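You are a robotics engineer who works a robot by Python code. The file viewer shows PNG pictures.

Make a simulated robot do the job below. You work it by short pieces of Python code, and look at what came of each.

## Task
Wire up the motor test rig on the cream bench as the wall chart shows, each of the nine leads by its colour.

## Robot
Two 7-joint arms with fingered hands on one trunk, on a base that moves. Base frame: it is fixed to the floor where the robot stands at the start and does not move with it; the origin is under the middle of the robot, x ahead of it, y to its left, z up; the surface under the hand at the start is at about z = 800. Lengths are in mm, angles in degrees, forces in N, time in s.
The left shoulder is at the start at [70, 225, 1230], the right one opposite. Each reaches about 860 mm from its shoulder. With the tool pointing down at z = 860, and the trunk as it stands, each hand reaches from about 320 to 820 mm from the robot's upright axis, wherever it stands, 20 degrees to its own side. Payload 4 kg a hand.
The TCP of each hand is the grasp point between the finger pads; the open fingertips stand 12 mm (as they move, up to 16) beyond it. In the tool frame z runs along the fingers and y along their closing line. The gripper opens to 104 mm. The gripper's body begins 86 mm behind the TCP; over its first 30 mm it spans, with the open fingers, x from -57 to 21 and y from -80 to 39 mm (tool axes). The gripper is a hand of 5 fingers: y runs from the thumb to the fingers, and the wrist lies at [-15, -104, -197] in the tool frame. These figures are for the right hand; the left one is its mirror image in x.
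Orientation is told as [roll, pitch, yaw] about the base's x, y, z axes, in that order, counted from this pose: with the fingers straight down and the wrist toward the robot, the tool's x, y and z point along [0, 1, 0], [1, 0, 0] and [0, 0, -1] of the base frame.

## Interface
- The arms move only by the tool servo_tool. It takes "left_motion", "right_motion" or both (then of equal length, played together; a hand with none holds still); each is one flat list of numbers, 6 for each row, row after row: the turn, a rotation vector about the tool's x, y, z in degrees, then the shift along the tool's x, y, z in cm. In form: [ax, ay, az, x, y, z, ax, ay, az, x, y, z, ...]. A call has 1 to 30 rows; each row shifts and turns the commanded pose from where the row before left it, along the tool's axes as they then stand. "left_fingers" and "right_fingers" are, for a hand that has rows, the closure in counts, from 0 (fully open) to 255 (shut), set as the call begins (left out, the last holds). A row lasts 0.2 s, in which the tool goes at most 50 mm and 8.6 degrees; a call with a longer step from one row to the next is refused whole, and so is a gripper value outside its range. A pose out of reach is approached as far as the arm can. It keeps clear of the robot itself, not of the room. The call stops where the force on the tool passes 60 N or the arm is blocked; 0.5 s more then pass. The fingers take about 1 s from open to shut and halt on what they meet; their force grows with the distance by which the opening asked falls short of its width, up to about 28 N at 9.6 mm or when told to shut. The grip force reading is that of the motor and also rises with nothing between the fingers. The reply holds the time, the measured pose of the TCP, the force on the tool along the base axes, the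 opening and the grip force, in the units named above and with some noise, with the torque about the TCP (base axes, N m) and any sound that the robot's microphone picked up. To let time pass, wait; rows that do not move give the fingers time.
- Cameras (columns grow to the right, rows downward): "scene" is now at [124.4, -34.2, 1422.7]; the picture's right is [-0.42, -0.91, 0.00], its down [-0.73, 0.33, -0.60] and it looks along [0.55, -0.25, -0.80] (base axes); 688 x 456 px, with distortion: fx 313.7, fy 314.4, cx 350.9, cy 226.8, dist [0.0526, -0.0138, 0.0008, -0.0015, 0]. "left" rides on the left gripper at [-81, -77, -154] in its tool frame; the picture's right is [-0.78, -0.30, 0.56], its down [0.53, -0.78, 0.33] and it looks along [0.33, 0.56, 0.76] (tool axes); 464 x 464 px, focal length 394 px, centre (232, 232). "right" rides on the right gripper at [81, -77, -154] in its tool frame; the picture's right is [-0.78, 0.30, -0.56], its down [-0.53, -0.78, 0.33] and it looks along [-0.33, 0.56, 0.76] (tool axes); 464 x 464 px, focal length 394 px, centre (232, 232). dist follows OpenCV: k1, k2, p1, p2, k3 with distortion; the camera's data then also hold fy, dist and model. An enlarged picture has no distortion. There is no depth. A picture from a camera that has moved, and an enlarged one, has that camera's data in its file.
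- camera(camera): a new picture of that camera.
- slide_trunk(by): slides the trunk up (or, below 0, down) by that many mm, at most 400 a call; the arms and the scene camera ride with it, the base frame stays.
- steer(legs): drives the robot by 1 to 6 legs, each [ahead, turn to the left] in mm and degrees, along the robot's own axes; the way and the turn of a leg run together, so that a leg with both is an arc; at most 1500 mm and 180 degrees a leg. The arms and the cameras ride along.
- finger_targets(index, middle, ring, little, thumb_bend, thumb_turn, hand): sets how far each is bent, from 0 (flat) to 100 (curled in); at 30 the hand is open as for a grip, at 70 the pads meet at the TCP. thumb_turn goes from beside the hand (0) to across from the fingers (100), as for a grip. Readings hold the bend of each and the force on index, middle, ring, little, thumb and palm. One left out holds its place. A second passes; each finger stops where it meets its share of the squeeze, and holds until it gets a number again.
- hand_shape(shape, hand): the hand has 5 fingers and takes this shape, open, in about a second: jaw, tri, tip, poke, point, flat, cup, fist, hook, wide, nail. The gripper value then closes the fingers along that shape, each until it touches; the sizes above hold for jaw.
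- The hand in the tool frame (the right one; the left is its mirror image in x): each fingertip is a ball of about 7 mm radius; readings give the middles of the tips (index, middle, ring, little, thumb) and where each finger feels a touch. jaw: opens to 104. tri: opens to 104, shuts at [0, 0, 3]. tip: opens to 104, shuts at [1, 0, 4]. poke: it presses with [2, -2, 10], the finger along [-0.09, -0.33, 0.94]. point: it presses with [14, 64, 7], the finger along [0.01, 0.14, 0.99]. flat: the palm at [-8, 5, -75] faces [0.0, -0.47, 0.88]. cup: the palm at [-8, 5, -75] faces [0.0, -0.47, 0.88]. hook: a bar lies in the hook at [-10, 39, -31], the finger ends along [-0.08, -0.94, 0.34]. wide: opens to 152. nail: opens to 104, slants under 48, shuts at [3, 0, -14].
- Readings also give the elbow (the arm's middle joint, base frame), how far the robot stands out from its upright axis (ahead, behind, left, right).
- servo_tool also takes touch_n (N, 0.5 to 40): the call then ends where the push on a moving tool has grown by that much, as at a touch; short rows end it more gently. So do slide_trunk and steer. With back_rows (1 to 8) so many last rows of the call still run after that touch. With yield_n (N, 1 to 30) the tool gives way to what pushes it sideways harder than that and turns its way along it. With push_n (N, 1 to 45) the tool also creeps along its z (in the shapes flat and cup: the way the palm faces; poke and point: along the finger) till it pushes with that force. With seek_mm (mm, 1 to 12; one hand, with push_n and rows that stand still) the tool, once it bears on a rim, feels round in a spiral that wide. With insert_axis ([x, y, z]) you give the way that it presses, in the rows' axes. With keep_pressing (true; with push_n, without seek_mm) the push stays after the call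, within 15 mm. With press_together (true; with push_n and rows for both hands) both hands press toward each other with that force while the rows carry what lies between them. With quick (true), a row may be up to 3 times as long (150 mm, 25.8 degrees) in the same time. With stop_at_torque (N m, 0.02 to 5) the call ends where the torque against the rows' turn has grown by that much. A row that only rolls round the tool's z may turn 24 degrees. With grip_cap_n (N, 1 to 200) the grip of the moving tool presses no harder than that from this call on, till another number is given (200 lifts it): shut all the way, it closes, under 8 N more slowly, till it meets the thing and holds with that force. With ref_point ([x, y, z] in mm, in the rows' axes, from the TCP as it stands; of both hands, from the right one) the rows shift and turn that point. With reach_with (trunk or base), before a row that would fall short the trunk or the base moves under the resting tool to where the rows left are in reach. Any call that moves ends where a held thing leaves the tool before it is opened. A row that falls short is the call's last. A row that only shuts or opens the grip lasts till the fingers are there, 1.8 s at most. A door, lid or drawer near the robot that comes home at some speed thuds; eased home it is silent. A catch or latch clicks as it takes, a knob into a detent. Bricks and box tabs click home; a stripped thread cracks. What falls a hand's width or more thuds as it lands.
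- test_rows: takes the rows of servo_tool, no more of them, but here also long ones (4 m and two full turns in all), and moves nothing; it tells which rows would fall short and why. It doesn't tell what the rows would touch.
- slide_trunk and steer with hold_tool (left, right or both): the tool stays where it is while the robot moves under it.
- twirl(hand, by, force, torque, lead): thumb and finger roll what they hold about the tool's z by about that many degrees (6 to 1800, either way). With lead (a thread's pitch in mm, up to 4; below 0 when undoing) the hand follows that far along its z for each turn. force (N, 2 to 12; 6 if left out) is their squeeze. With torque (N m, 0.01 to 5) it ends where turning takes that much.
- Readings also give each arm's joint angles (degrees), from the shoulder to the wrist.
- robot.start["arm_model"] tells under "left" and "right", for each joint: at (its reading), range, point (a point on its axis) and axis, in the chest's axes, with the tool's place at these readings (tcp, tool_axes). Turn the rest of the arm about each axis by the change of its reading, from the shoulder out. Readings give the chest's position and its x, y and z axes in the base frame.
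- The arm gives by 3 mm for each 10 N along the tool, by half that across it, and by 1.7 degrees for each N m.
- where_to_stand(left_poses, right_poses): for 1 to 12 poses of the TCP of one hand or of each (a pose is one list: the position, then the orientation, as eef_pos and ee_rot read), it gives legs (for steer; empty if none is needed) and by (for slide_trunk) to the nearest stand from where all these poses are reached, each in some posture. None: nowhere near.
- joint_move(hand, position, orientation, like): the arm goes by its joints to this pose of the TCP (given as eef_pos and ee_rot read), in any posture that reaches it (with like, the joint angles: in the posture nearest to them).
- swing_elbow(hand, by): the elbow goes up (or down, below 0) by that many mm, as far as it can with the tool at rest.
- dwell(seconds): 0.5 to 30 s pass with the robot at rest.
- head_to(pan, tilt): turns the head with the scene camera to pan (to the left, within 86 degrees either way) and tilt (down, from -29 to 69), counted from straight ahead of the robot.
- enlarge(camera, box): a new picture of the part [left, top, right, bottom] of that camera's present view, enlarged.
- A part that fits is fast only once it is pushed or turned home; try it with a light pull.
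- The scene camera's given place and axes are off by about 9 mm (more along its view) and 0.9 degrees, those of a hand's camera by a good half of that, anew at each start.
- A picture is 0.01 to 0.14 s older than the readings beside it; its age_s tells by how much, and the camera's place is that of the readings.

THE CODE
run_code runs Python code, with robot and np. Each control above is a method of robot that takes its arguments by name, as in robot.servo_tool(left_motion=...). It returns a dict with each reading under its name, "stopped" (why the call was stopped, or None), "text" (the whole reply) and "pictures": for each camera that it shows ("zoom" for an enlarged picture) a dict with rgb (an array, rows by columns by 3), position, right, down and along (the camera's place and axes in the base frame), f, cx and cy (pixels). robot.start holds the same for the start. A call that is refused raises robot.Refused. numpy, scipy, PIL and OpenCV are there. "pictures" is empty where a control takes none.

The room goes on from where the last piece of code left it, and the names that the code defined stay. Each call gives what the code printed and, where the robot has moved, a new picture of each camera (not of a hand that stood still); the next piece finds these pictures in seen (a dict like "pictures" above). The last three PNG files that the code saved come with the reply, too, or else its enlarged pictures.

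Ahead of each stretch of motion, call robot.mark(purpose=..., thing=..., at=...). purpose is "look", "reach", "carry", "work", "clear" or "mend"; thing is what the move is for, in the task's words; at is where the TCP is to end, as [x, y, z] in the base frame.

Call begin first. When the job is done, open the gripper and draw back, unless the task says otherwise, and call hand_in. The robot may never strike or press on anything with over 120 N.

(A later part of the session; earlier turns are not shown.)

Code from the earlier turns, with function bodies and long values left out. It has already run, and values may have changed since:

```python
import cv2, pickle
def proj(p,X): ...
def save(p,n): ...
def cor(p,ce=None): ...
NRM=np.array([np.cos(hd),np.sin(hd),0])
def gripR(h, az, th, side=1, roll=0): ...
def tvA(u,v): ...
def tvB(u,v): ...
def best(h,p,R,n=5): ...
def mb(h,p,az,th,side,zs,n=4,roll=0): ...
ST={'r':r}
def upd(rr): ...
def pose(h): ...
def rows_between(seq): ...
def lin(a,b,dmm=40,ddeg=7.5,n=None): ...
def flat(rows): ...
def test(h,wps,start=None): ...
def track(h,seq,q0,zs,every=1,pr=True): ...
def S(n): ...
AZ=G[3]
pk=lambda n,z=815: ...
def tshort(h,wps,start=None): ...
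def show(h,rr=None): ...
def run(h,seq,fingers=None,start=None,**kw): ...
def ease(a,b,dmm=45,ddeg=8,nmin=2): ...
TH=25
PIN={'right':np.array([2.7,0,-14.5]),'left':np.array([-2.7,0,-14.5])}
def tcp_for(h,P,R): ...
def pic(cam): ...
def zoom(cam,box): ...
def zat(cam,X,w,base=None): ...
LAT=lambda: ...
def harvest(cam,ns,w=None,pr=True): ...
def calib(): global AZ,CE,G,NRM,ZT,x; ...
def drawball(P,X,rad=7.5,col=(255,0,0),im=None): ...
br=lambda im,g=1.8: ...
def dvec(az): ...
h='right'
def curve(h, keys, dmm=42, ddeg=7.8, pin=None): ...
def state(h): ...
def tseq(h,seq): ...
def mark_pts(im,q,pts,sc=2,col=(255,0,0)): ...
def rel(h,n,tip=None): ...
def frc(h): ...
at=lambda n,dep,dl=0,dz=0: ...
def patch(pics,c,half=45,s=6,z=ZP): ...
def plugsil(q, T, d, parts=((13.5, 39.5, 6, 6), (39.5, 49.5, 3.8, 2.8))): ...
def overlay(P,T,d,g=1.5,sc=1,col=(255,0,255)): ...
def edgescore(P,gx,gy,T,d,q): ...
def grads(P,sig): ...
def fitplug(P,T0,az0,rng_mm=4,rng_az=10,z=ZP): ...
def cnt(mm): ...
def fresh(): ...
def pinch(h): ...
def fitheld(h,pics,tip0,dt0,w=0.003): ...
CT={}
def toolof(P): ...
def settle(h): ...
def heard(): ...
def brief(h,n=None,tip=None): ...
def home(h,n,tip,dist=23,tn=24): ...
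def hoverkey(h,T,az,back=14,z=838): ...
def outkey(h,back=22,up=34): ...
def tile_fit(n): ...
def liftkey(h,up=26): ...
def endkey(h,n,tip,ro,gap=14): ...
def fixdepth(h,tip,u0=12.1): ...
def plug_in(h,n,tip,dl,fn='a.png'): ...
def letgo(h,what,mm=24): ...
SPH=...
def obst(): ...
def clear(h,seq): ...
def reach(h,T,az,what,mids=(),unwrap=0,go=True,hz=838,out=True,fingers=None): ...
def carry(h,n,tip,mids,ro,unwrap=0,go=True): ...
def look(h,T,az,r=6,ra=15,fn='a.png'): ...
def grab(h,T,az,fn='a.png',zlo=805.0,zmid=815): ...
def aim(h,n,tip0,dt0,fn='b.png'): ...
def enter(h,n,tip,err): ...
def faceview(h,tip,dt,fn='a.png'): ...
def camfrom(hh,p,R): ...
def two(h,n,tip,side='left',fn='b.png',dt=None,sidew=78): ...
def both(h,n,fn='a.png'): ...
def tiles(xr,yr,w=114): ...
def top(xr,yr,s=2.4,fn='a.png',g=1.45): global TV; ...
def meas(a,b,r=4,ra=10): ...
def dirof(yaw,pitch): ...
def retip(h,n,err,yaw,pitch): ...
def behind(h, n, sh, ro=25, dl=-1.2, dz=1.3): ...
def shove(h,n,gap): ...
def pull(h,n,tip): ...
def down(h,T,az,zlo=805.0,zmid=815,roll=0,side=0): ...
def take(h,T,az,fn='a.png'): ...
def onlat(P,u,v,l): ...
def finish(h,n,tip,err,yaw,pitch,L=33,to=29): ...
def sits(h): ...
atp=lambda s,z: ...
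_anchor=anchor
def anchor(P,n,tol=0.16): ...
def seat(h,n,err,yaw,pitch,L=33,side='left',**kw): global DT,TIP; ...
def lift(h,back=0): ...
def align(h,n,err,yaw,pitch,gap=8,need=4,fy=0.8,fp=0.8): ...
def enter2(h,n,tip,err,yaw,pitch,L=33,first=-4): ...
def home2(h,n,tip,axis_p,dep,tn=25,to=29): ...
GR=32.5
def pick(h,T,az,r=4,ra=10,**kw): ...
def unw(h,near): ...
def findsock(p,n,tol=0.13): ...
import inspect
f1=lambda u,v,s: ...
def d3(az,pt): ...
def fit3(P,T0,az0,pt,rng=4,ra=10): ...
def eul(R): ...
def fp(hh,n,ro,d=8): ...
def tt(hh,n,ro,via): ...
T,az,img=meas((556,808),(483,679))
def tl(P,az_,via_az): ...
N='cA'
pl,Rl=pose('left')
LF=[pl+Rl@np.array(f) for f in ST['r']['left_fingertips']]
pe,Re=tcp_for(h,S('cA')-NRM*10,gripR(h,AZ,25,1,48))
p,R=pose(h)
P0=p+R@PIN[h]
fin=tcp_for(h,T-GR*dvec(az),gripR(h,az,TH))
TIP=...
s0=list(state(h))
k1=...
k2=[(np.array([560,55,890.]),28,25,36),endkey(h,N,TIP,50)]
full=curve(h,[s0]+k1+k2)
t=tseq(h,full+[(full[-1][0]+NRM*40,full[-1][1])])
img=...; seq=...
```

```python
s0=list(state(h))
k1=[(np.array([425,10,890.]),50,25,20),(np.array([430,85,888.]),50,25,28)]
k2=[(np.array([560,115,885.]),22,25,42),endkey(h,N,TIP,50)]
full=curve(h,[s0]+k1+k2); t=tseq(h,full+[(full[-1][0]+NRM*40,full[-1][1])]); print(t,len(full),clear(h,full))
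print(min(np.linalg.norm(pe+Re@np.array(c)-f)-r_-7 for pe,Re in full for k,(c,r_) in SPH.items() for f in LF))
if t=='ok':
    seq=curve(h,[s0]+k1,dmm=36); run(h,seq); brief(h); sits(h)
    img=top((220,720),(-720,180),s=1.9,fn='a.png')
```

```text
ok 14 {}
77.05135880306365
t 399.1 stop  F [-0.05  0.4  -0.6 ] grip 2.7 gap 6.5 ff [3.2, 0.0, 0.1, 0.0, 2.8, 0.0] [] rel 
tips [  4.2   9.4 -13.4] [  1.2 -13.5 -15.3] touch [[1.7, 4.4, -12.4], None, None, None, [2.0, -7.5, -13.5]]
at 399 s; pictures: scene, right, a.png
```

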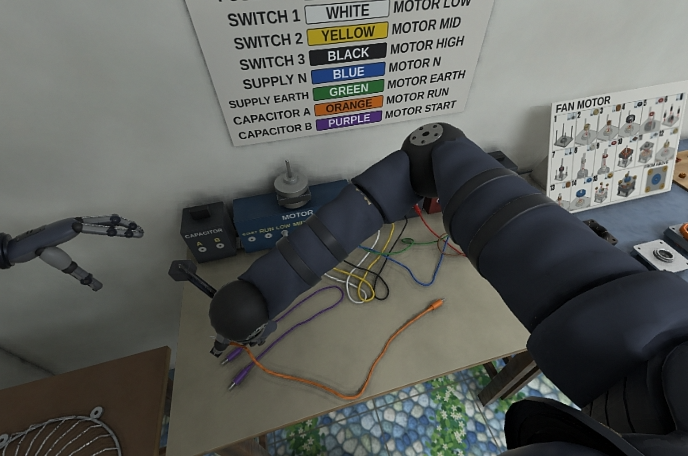

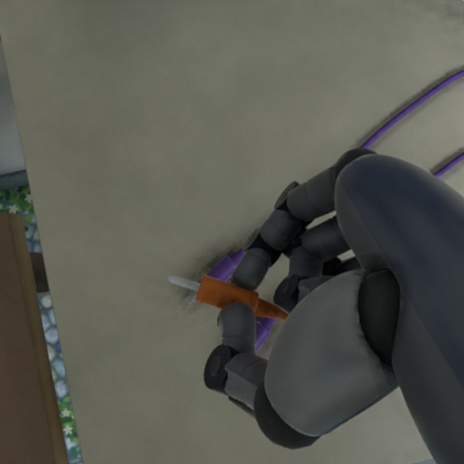

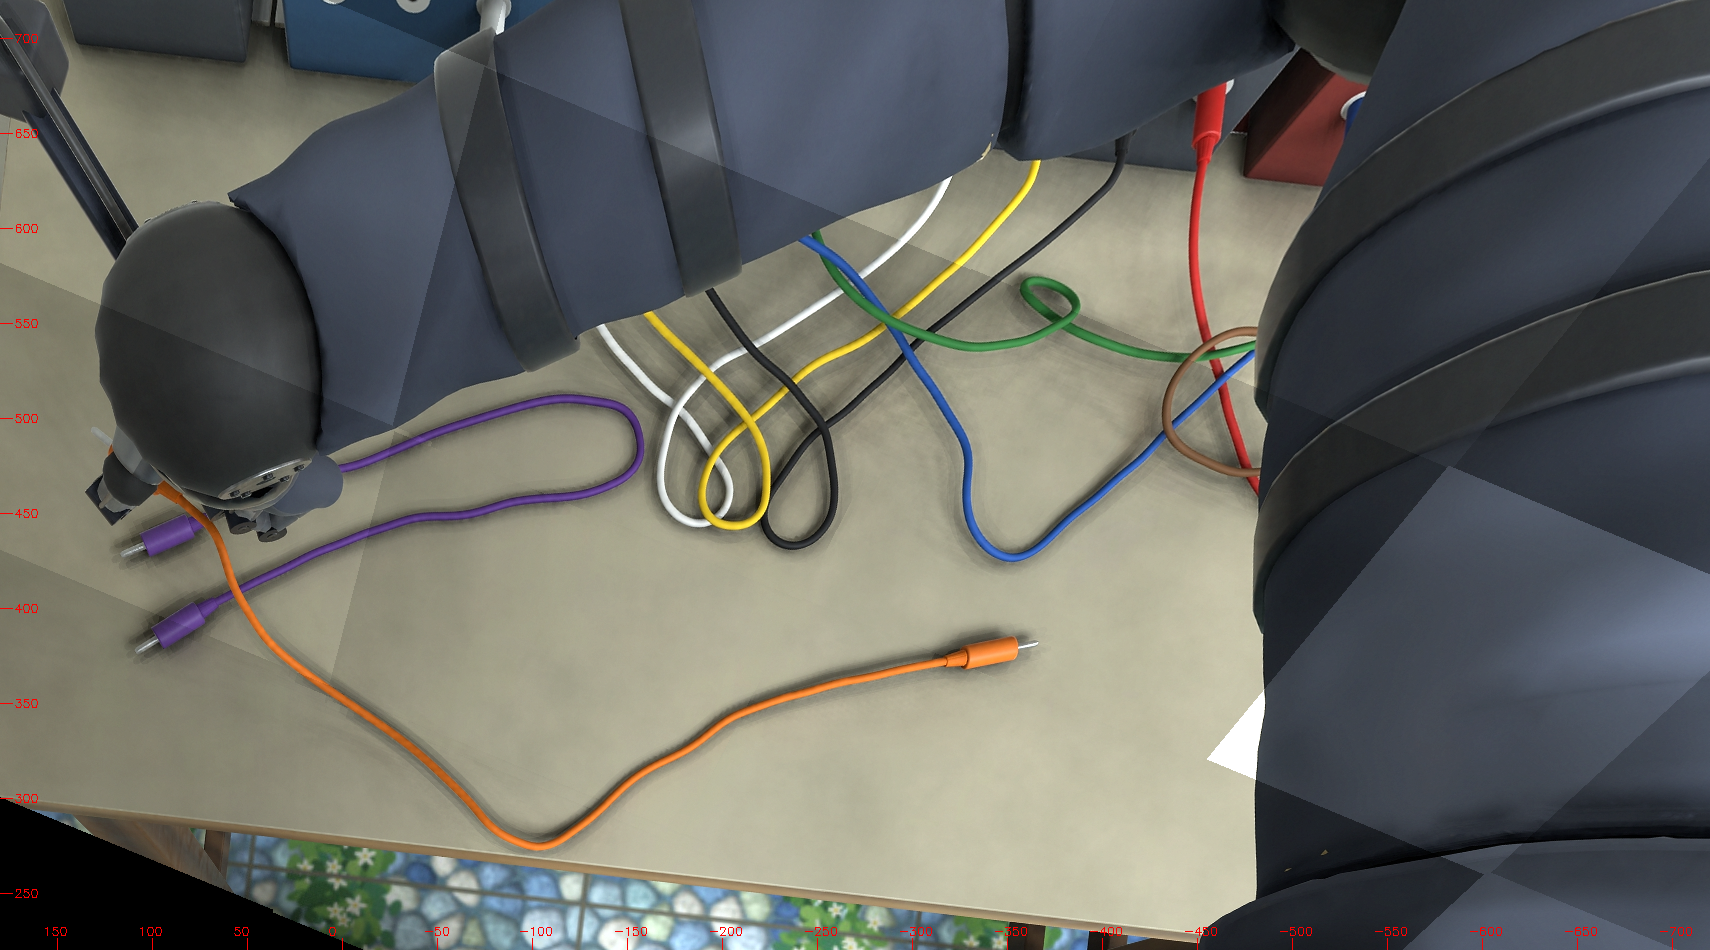

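```python
ok=carry(h,N,TIP,[(np.array([560,112,882.]),22,25,42)],50)
if ok:
    sits(h); err,yaw,pitch=two(h,N,TIP,sidew=110)
```

```text
test ok 10 {} home {'knuckle': 13, 'thumb': 17}
t 401.6 stop  F [ 0.   0.  -0.6] grip 2.8 gap 5.6 ff [3.3, 0.0, 0.0, 0.1, 2.9, 0.0] [] rel [-15.39   2.18   1.02]
tips [  3.3   9.5 -12.7] [  2.9 -12.5 -15.2] touch [[1.2, 4.4, -11.2], None, None, None, [2.8, -7.5, -12.4]]
tip err [-15.47   6.51  -1.83] yaw 6.6 pitch 2.1 shift [ 0.14  1.   -3.88]
at 402 s; pictures: scene, right, b.png
```

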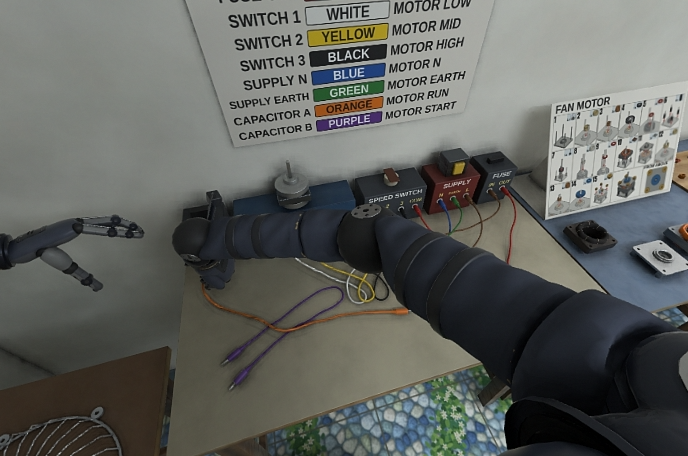

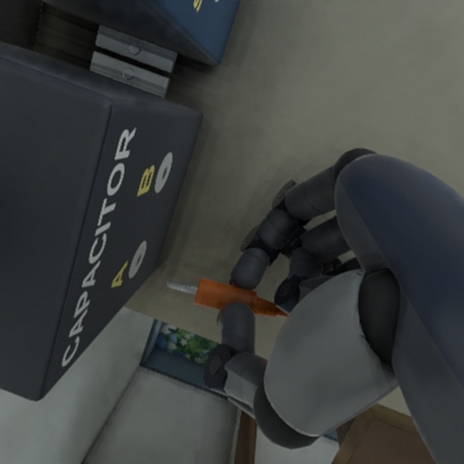

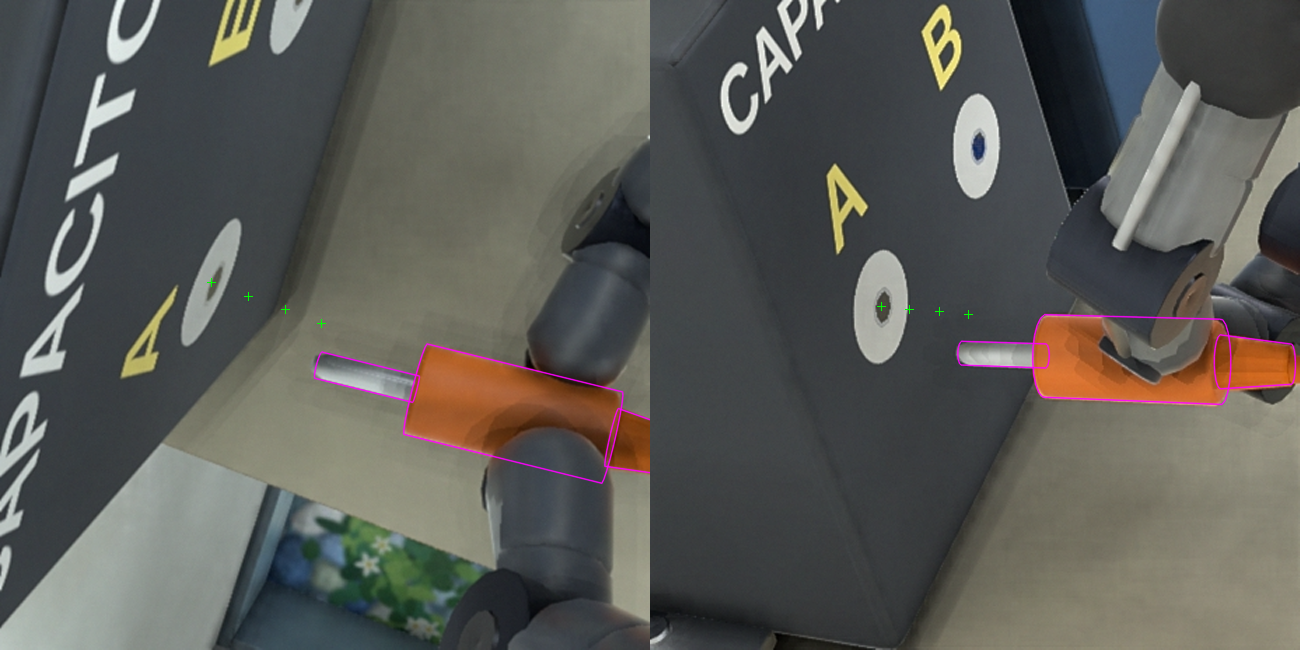

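```python
ok=seat(h,N,err,yaw,pitch,L=33,fy=0.7)
print(ok)
```

```text
k 1 left [1.97 2.1 ] {'knuckle': 20, 'thumb': 20} ok
t 402.9 stop  F [-0.37 -0.24 -0.3 ] grip 2.7 gap 5.5 ff [3.2, 0.0, 0.1, 0.0, 2.9, 0.1] [] rel [-8.86  0.33 -0.05]
tip err [-8.88  0.14  0.36] yaw 1.9 pitch 2.6 shift [-0.01 -0.17  0.26]
t 405.2 stop  F [-2.72 -0.01 -0.8 ] grip 6.8 gap 5.6 ff [4.9, 0.0, 0.0, 0.0, 4.7, 0.1] [] rel [ 4.22  2.04 -0.43]
  depth 4.2
tips [  3.3   9.5 -12.7] [  2.5 -13.4 -15.2] touch [[0.2, 3.7, -8.5], None, None, None, [2.3, -6.8, -11.9]]
t 407.6 stop  F [-19.35  -2.42  -0.3 ] grip 27.6 gap 3.9 ff [28.8, 0.0, 0.1, 0.0, 25.9, 0.0] ['heard: snap'] rel [23.36  2.3   1.28]
t 408.5 stop  F [ 5.66  3.27 -0.3 ] grip 28.2 gap 2.1 ff [23.9, 0.0, 0.1, 0.1, 25.6, 0.1] [] rel [19.22  1.32  1.71]
SNAPPED
True
at 409 s; pictures: scene, right, b.png, a.png
```

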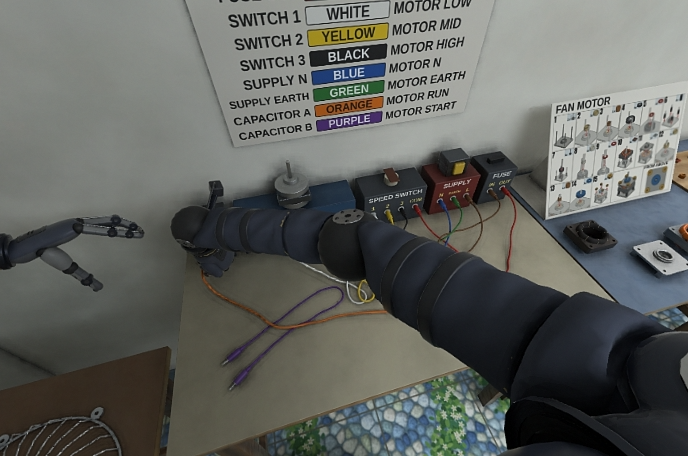

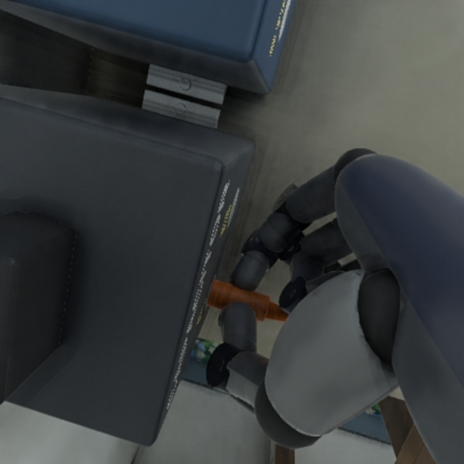

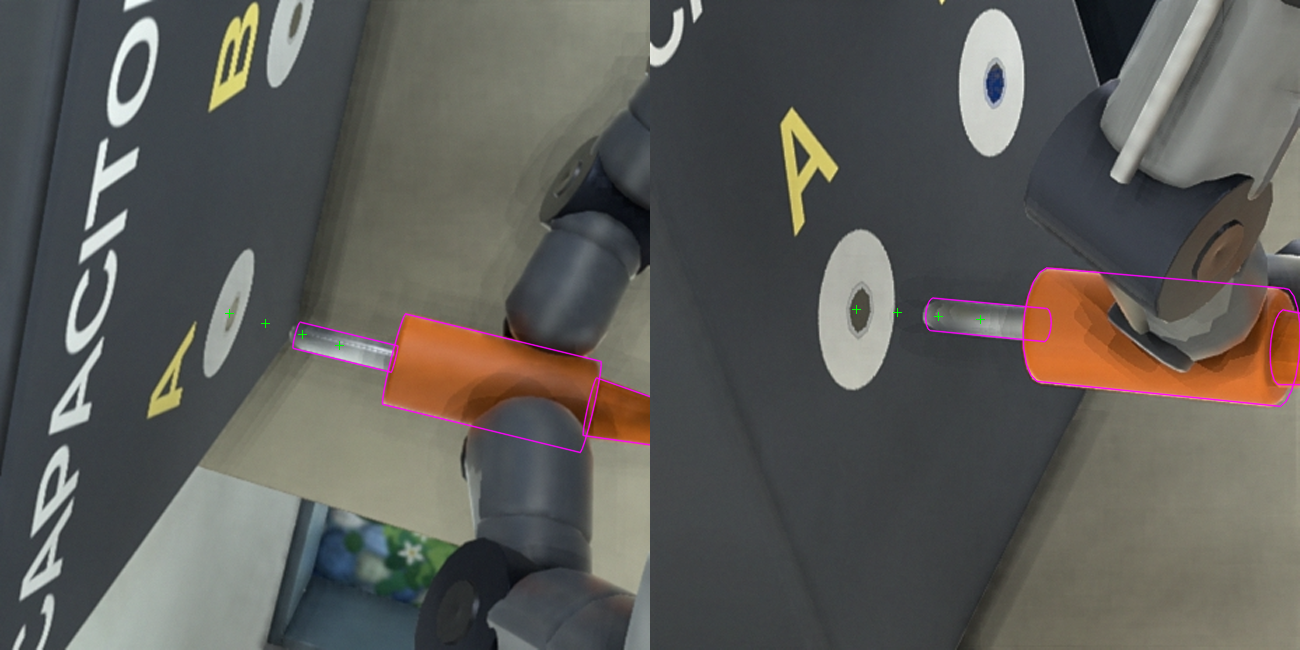

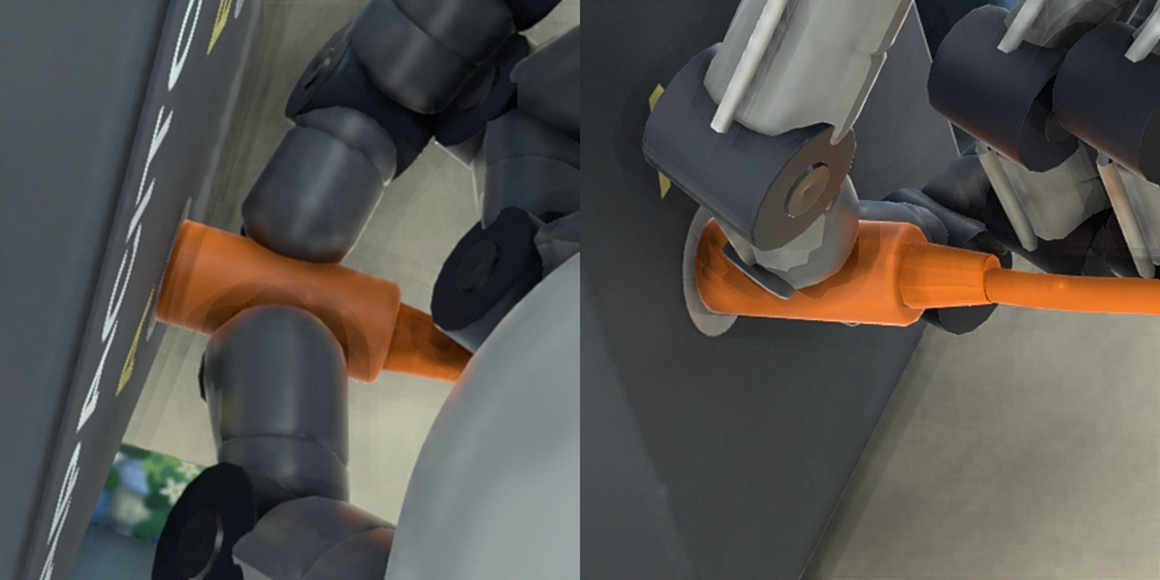

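```python
img=top((280,700),(-400,200),s=2.6,fn='a.png')
```

```text
at 409 s; pictures: a.png
```

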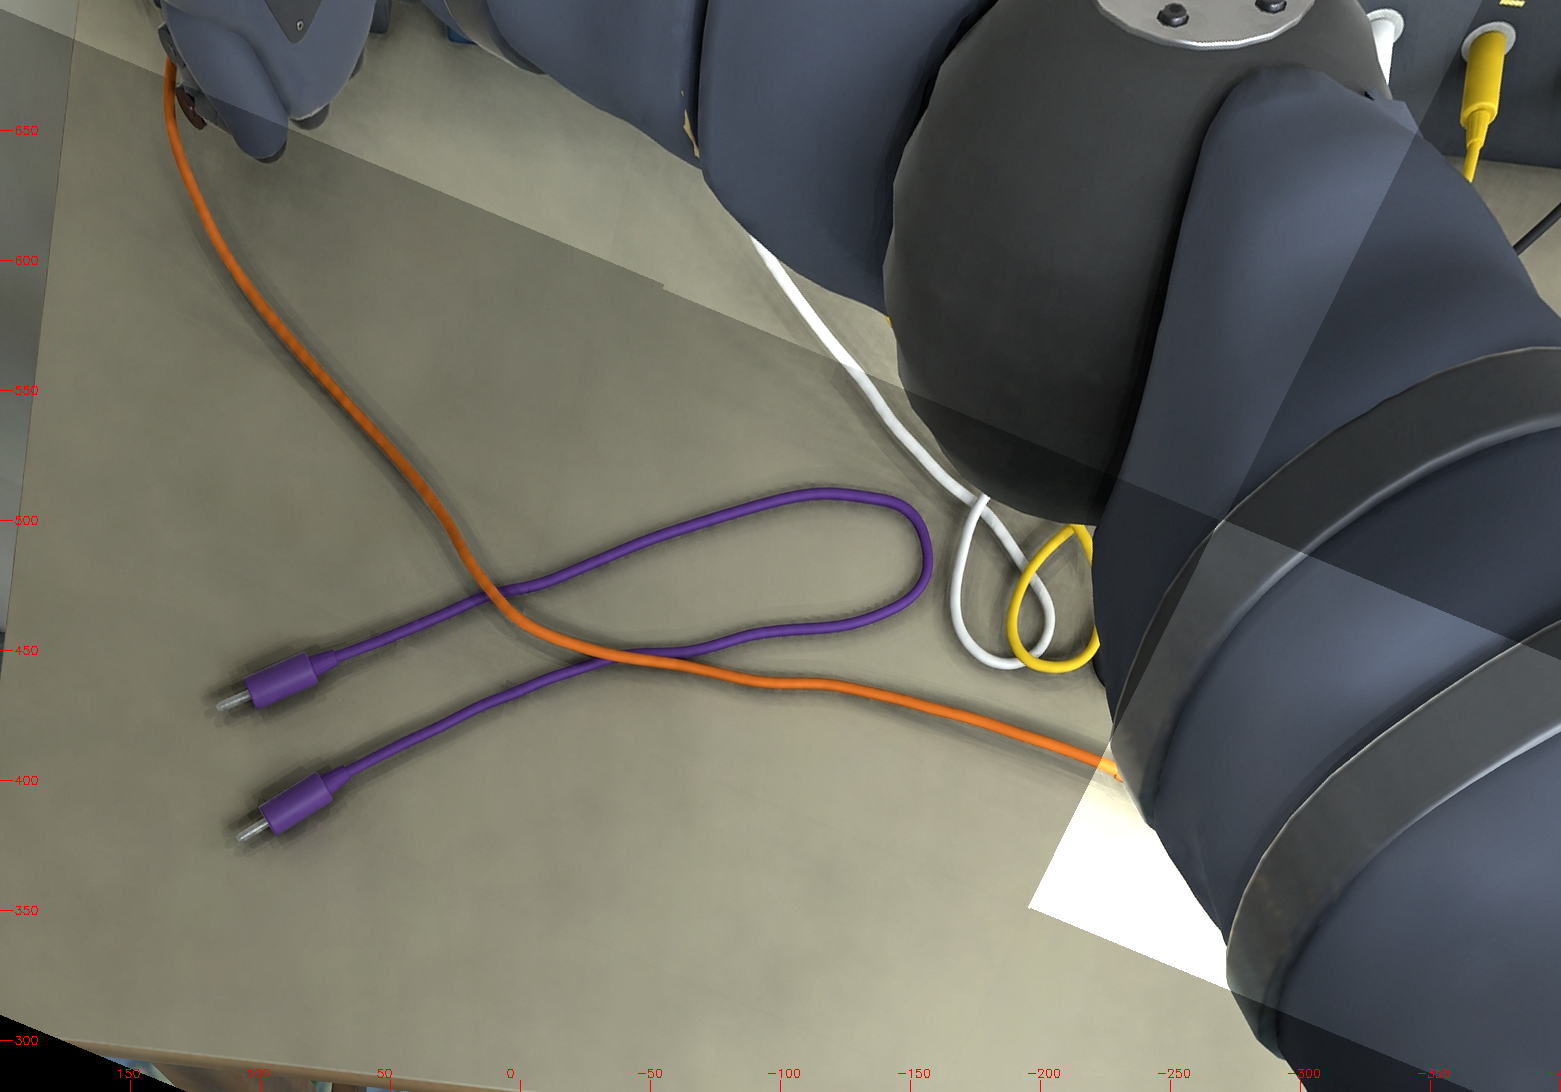

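```python
T,az,img=meas((217,708),(339,656)); save(img,'b.png')
s0=state(h); print(s0)
mids=[(np.array([560,80,900.]),35,25,28),(np.array([470,70,872.]),90,25,6)]
reach(h,T,az,'purple lead',mids,go=False)
seq=curve(h,[s0,outkey(h)]+mids+[hoverkey(h,T,az)]); fin=tcp_for(h,T-GR*dvec(az),gripR(h,az,TH))
sub=[seq[i] for i in np.linspace(0,len(seq)-1,10).astype(int)]
for ro in (36,40,44):
    back=curve(h,[(T-GR*dvec(az)+[0,0,16],az,25,0),(np.array([490,70,872.]),75,25,8),(np.array([580,70,880.]),22,25,30),endkey(h,'cB',TIP,ro)])
    sb=[back[i] for i in np.linspace(0,len(back)-1,10).astype(int)]
    print(ro,tshort(h,sub+[fin]+sb+[(back[-1][0]+NRM*42,back[-1][1])]),clear(h,[(back[-1][0]+NRM*33,back[-1][1])]))
```

```text
[426.73 116.16 805.8 ] 113.5
(array([683.85, 115.02, 852.03]), np.float64(-10.837809430310482), 25, np.float64(50.2018403587683))
test ok 21 {}
36 ok {'knuckle': 13, 'thumb': 17}
40 ok {'knuckle': 13, 'thumb': 17}
44 ok {'knuckle': 13, 'thumb': 17}
at 409 s; pictures: scene, b.png
```

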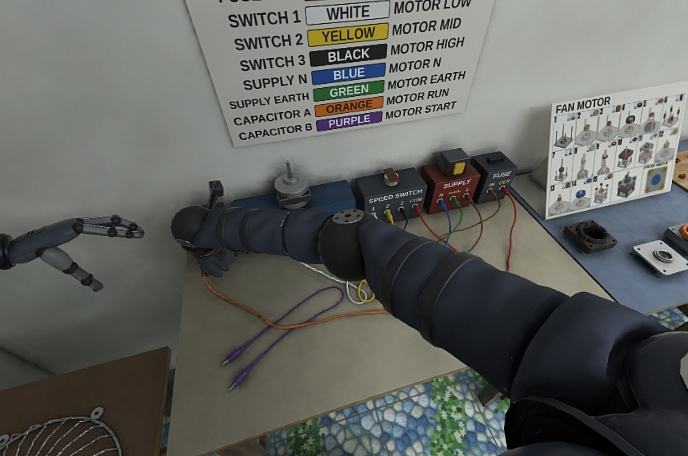

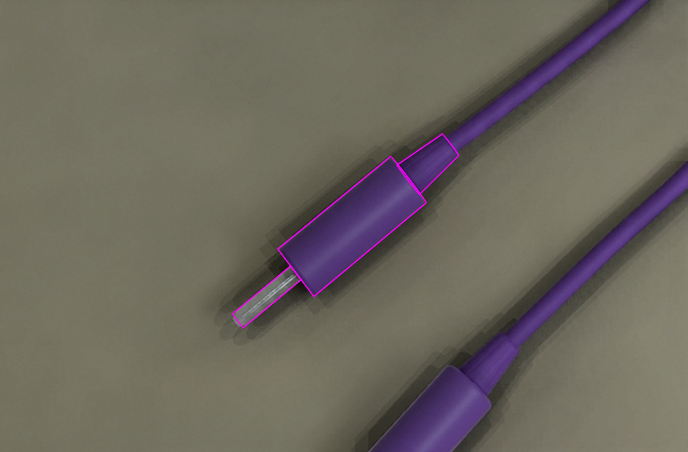

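```python
letgo(h,'orange lead',22)
JOB='purple lead into CAPACITOR B'; N='cB'; TIP=None
if reach(h,T,az,'purple lead',mids):
    TIP=pick(h,T,az)
print(TIP)
```

```text
test ok 21 {}
t 415.9 stop  F [0.28 0.23 0.1 ] grip 0.0 gap 21.9 ff [0.0, 0.0, 0.0, 0.0, 0.1, 0.0] [] rel 
plug [426.65 115.7  805.8 ] 113.6 moved [-0.08 -0.45] 0.1
t 418.3 stop stopped in row 4 (right hand): the force on the tool changed F [-0.28  0.67  1.  ] grip 0.0 gap 22.0 ff [0.0, 0.0, 0.0, 0.1, 1.3, 0.0] [] rel 
pinch at [439.58  87.1  812.03] want [439.64  85.91 805.8 ] tips z [810.3 812.3]
CHECK HEIGHT
None
at 419 s; pictures: scene, right, c.png, a.png
```

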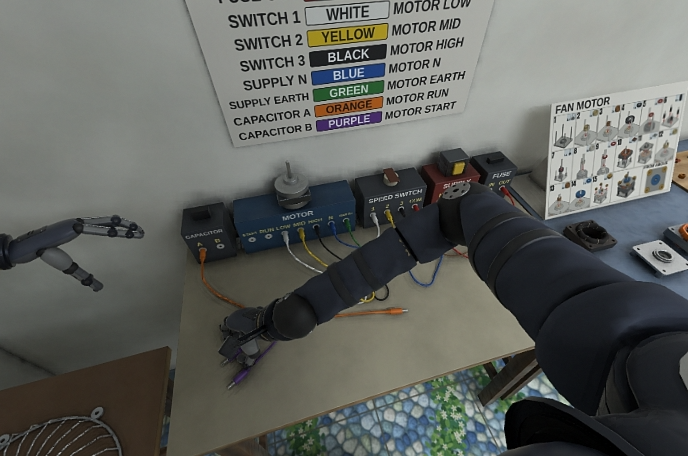

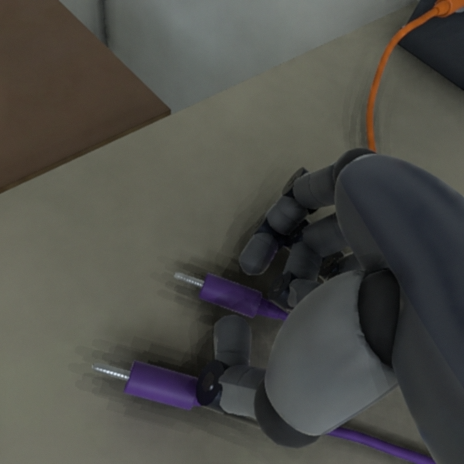

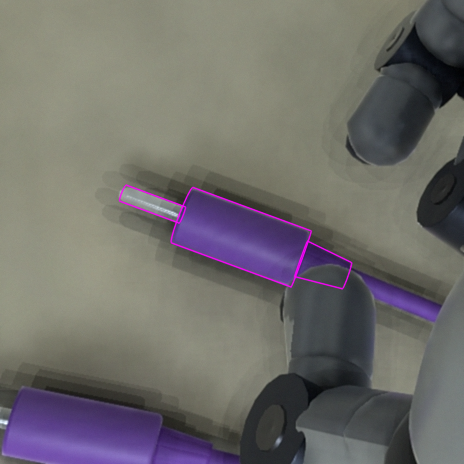

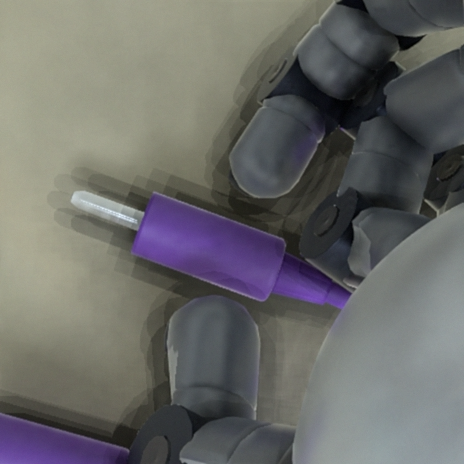

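```python
p,R=pose(h); T2,az2=np.array([426.65,115.7,805.8]),113.6
Rg=gripR(h,az2,TH,1,1.5); Pp=T2-GR*dvec(az2)+3.2*dvec(az2-90)
a=tcp_for(h,[Pp[0],Pp[1],811.5],Rg); b=tcp_for(h,[Pp[0],Pp[1],805.5],Rg)
run(h,[a]+lin(a,b,2),touch_n=3); brief(h)
p,R=pose(h); z=[(p+R@np.array(ST['r'][h+'_fingertips'][i]))[2] for i in (0,4)]; print(p+R@PIN[h],z)
if np.mean(z)<810.3:
    TIP,dt=take(h,T2,az2)
    if sits(h):
        robot.mark(purpose='carry',thing=JOB,at=(S(N)-NRM*10-[0,0,12]).round(1).tolist()); lift(h); print(sits(h))
```

```text
t 420.6 stop stopped in row 4 (right hand): the force on the tool changed F [1.14 0.63 0.5 ] grip 0.0 gap 22.7 ff [0.9, 0.0, 0.1, 0.0, 0.2, 0.0] [] rel 
[442.79  88.29 809.07] [np.float64(807.8831937941784), np.float64(809.6849592764004)]
t 422.8 stop  F [-0.44 -0.55  2.2 ] grip 4.6 gap 6.5 ff [5.8, 0.0, 0.0, 0.1, 4.9, 0.0] [] rel 
tip in hand [32.56 -3.88  1.83] [ 0.91 -0.03  0.42]
tips [  4.4   9.7 -14.5] [  3.2 -12.6 -15.3] touch [[2.4, 5.5, -12.2], None, None, None, [1.7, -6.8, -14.2]]
t 423.9 stop  F [ 0.01 -0.1   0.2 ] grip 6.7 gap 5.6 ff [5.0, 0.1, 0.0, 0.0, 5.1, 0.0] [] rel 
tips [  4.    9.3 -13.1] [  1.6 -13.5 -15.7] touch [[3.6, 3.8, -11.9], None, None, None, [1.9, -6.8, -13.0]]
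True
at 424 s; pictures: scene, right, a.png
```

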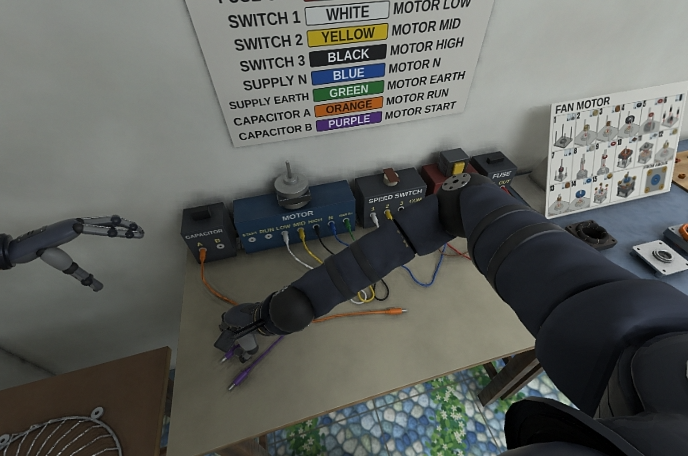

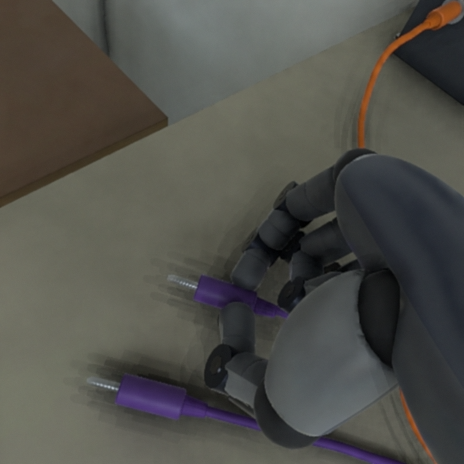

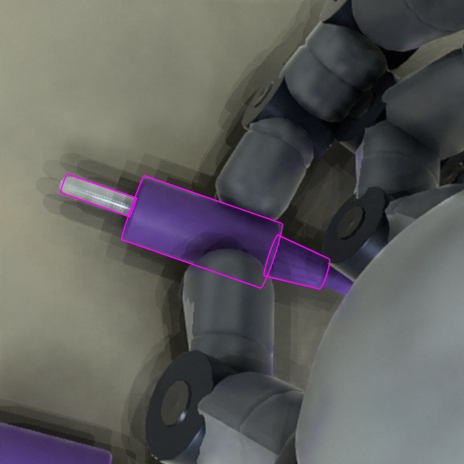

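```python
ok=carry(h,N,TIP,[(np.array([490,72,862.]),72,25,8),(np.array([580,68,870.]),20,25,30)],39)
if ok:
    sits(h); err,yaw,pitch=two(h,N,TIP,sidew=110)
```

```text
test ok 19 {} home {'knuckle': 14, 'thumb': 18}
t 428.1 stop  F [-0.16  0.49  0.  ] grip 7.2 gap 5.5 ff [5.0, 0.0, 0.0, 0.0, 5.2, 0.1] [] rel [-15.33  -1.51  -0.83]
tips [  4.    9.3 -13.1] [  1.6 -13.5 -15.7] touch [[3.4, 4.0, -12.0], None, None, None, [2.9, -7.4, -12.9]]
tip err [-14.97   0.11  -3.2 ] yaw 3.3 pitch 2.7 shift [ 0.44 -0.25 -3.77]
at 428 s; pictures: scene, right, b.png
```

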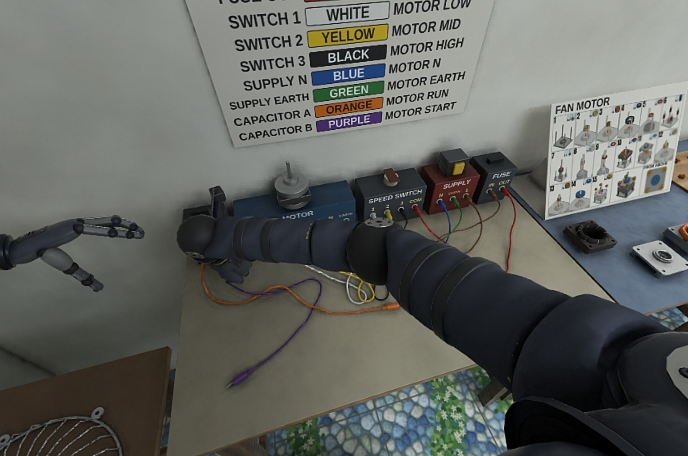

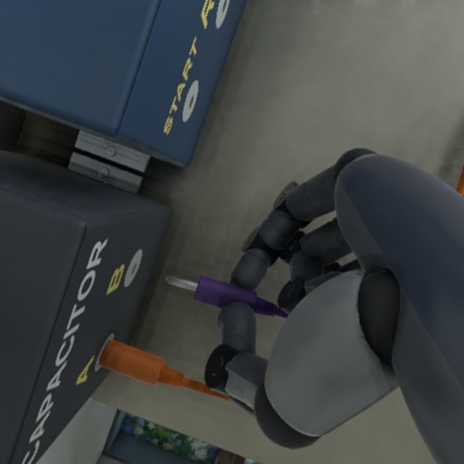

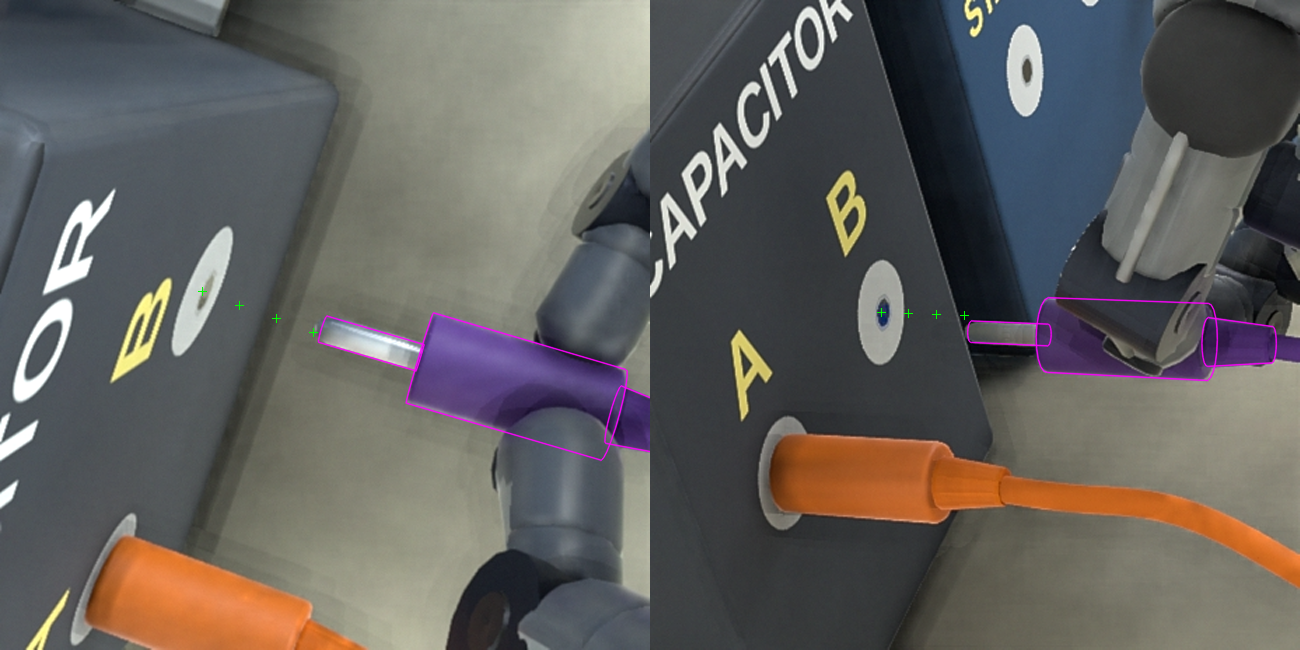

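```python
ok=seat(h,N,err,yaw,pitch,L=33,fy=0.6)
print(ok)
```

```text
k 1 left [1.32 2.69] {'knuckle': 19, 'thumb': 20} ok
t 428.8 stop  F [ 0.44 -0.35 -0.6 ] grip 6.9 gap 6.6 ff [5.7, 0.1, 0.0, 0.0, 5.8, 0.0] [] rel [-6.61  0.97  0.37]
tip err [-7.63 -1.18 -1.26] yaw -0.8 pitch -0.5 shift [-1.05 -0.89 -0.01]
t 431.6 stop stopped in row 9 (right hand): the force on the tool changed F [-0.73 -0.69  1.1 ] grip 7.1 gap 6.2 ff [5.7, 0.1, 0.1, 0.0, 5.2, 0.0] [] rel [5.34 2.04 0.57]
  depth 4.3
tips [  4.2   9.2 -14.2] [  2.4 -12.8 -16.6] touch [[3.3, 4.0, -12.2], None, None, None, [1.4, -7.0, -12.5]]
t 433.9 stop  F [-23.41  -4.8    0.  ] grip 28.2 gap 4.5 ff [30.2, 0.0, 0.1, 0.1, 27.0, 0.0] ['heard: snap'] rel [18.3   2.75  1.85]
t 435.2 stop  F [ 5.99  2.2  -0.4 ] grip 27.9 gap 3.3 ff [24.0, 0.0, 0.1, 0.0, 27.1, 0.0] [] rel [15.89  2.99  1.55]
SNAPPED
True
at 435 s; pictures: scene, right, b.png, a.png
```

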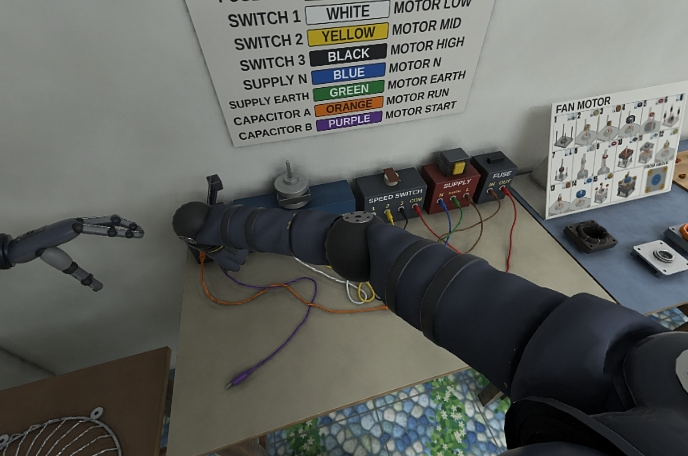

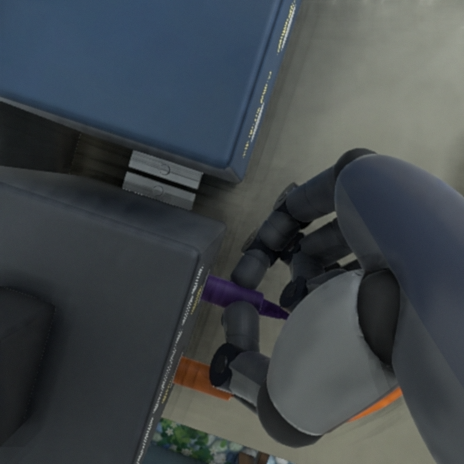

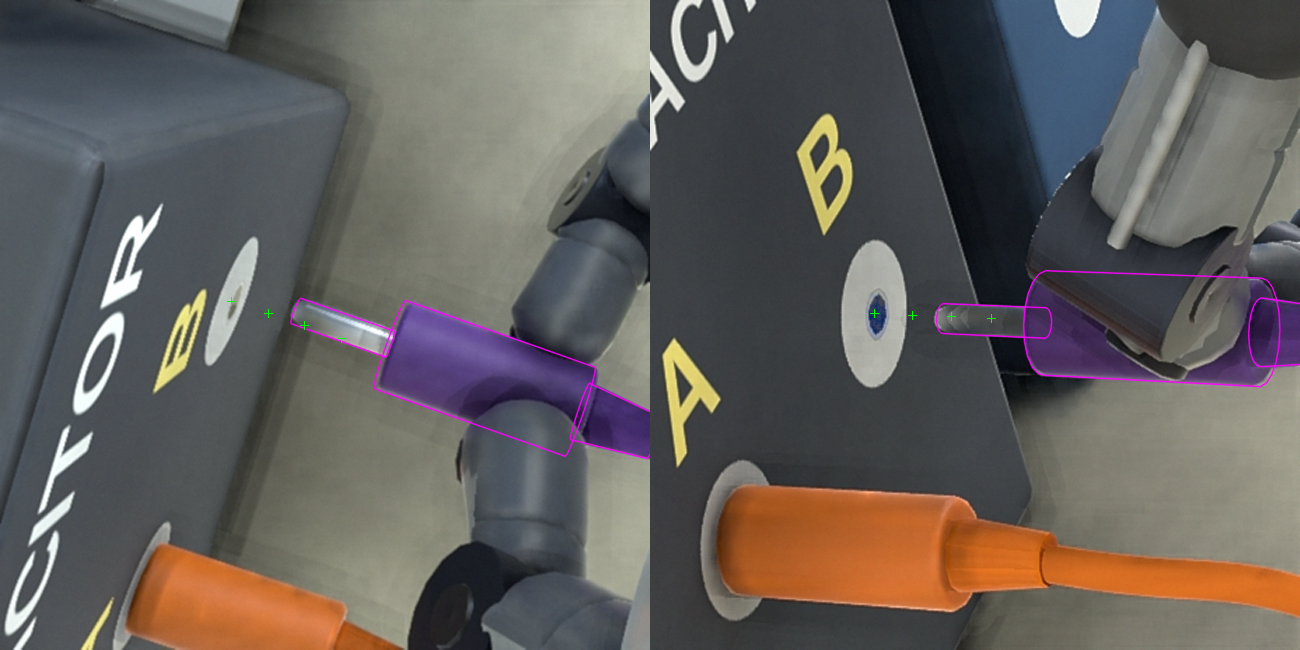

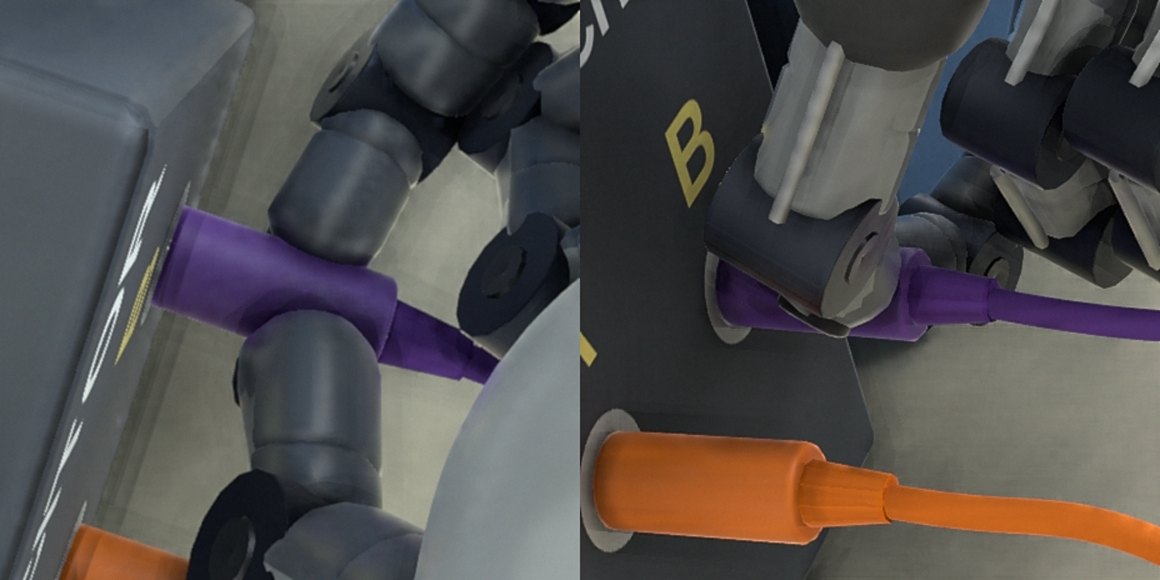

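```python
def camat(hh,p,R):
    c,M=CT[hh]; return dict(position=p+R@c,right=R@M[:,0],down=R@M[:,1],along=R@M[:,2],f=394,cx=232,cy=232)
s0=state(h)
for P,az_,ro in (((520,-400,960),0,85),((520,-400,960),0,95),((520,-400,950),-6.5,85),((530,-380,945),-6.5,80),((500,-400,950),-10,80)):
    e=(np.array(P,float),az_,25,ro); seq=curve(h,[s0,outkey(h),(np.array([570,-40,925.]),-5,25,55),(np.array([530,-230,945.]),az_,25,ro-12),e])
    q=camat(h,*seq[-1]); v=S('RUN')-q['position']
    print(P,az_,ro,tseq(h,seq),len(seq),clear(h,seq[2:]),'cam',q['position'].round(),'px',proj(q,[S('RUN'),S('START'),S('RUN')-NRM*50]).round().tolist(),'elev',round(np.degrees(np.arctan2(-v[2],v@LAT()))),'off',round(np.degrees(np.arctan2(v@NRM,v@LAT()))))
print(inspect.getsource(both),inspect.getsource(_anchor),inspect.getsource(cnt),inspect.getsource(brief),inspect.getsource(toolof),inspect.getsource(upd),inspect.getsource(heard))
```

```text
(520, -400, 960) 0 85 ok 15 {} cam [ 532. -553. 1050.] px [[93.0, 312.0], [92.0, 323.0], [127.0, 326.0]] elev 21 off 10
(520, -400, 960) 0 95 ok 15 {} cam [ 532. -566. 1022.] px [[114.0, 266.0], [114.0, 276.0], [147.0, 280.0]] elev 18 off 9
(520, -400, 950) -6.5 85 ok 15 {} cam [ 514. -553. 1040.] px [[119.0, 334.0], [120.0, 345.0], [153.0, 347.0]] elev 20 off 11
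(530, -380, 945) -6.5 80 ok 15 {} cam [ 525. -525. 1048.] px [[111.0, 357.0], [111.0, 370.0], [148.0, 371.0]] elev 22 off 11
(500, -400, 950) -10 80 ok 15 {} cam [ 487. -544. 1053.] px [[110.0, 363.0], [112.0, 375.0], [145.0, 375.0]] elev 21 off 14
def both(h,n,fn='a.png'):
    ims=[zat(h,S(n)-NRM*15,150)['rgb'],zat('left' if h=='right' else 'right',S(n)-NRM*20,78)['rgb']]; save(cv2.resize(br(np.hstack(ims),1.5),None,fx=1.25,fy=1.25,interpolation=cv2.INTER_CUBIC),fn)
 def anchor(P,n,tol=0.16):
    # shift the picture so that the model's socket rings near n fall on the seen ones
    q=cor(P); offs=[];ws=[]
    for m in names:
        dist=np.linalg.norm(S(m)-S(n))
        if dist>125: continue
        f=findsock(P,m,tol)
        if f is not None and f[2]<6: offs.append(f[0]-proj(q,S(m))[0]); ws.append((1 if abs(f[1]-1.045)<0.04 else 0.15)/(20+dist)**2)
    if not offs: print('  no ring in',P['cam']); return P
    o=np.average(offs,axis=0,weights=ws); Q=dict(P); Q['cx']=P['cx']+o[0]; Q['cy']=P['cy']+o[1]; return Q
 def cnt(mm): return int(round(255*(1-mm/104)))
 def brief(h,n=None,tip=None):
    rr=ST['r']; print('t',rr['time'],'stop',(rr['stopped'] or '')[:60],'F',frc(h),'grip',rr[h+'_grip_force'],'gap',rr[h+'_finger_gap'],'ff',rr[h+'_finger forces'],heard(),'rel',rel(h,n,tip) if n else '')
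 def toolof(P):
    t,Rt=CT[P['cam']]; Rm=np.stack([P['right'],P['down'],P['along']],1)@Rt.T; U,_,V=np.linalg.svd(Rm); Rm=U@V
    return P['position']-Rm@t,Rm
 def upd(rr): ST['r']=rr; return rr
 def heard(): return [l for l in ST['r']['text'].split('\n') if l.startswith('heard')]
at 435 s; pictures: scene
```

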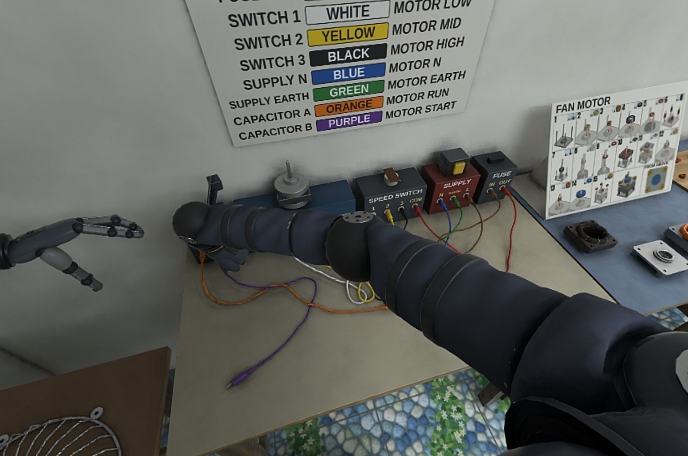

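```python
e=(np.array([500,-400,950.]),-10,25,85)
mk=lambda:curve(h,[state(h),outkey(h),(np.array([570,-40,925.]),-7,25,55),(np.array([520,-230,945.]),-10,25,73),e])
seq=mk(); t=tseq(h,seq); print(t,clear(h,seq[2:]))
if t=='ok':
    p,R=pose(h); robot.mark(purpose='clear',thing='purple lead',at=seq[-1][0].round(1).tolist())
    run(h,[(p,R),(p,R)],fingers=cnt(22)); run(h,mk()); brief(h)
    img=top((280,700),(-400,200),s=2.6,fn='a.png')
    B=zat('right',S('RUN')-NRM*20,100); im=np.ascontiguousarray(cv2.resize(br(B['rgb'],1.4),None,fx=1.5,fy=1.5)); mark_pts(im,cor(B),[S('RUN'),S('START')],1.5,(0,255,0)); save(im,'b.png')
```

```text
ok {}
t 441.8 stop  F [-0.43  0.25  0.  ] grip 0.1 gap 21.4 ff [0.1, 0.1, 0.0, 0.0, 0.1, 0.0] [] rel
at 442 s; pictures: scene, right, a.png, b.png
```

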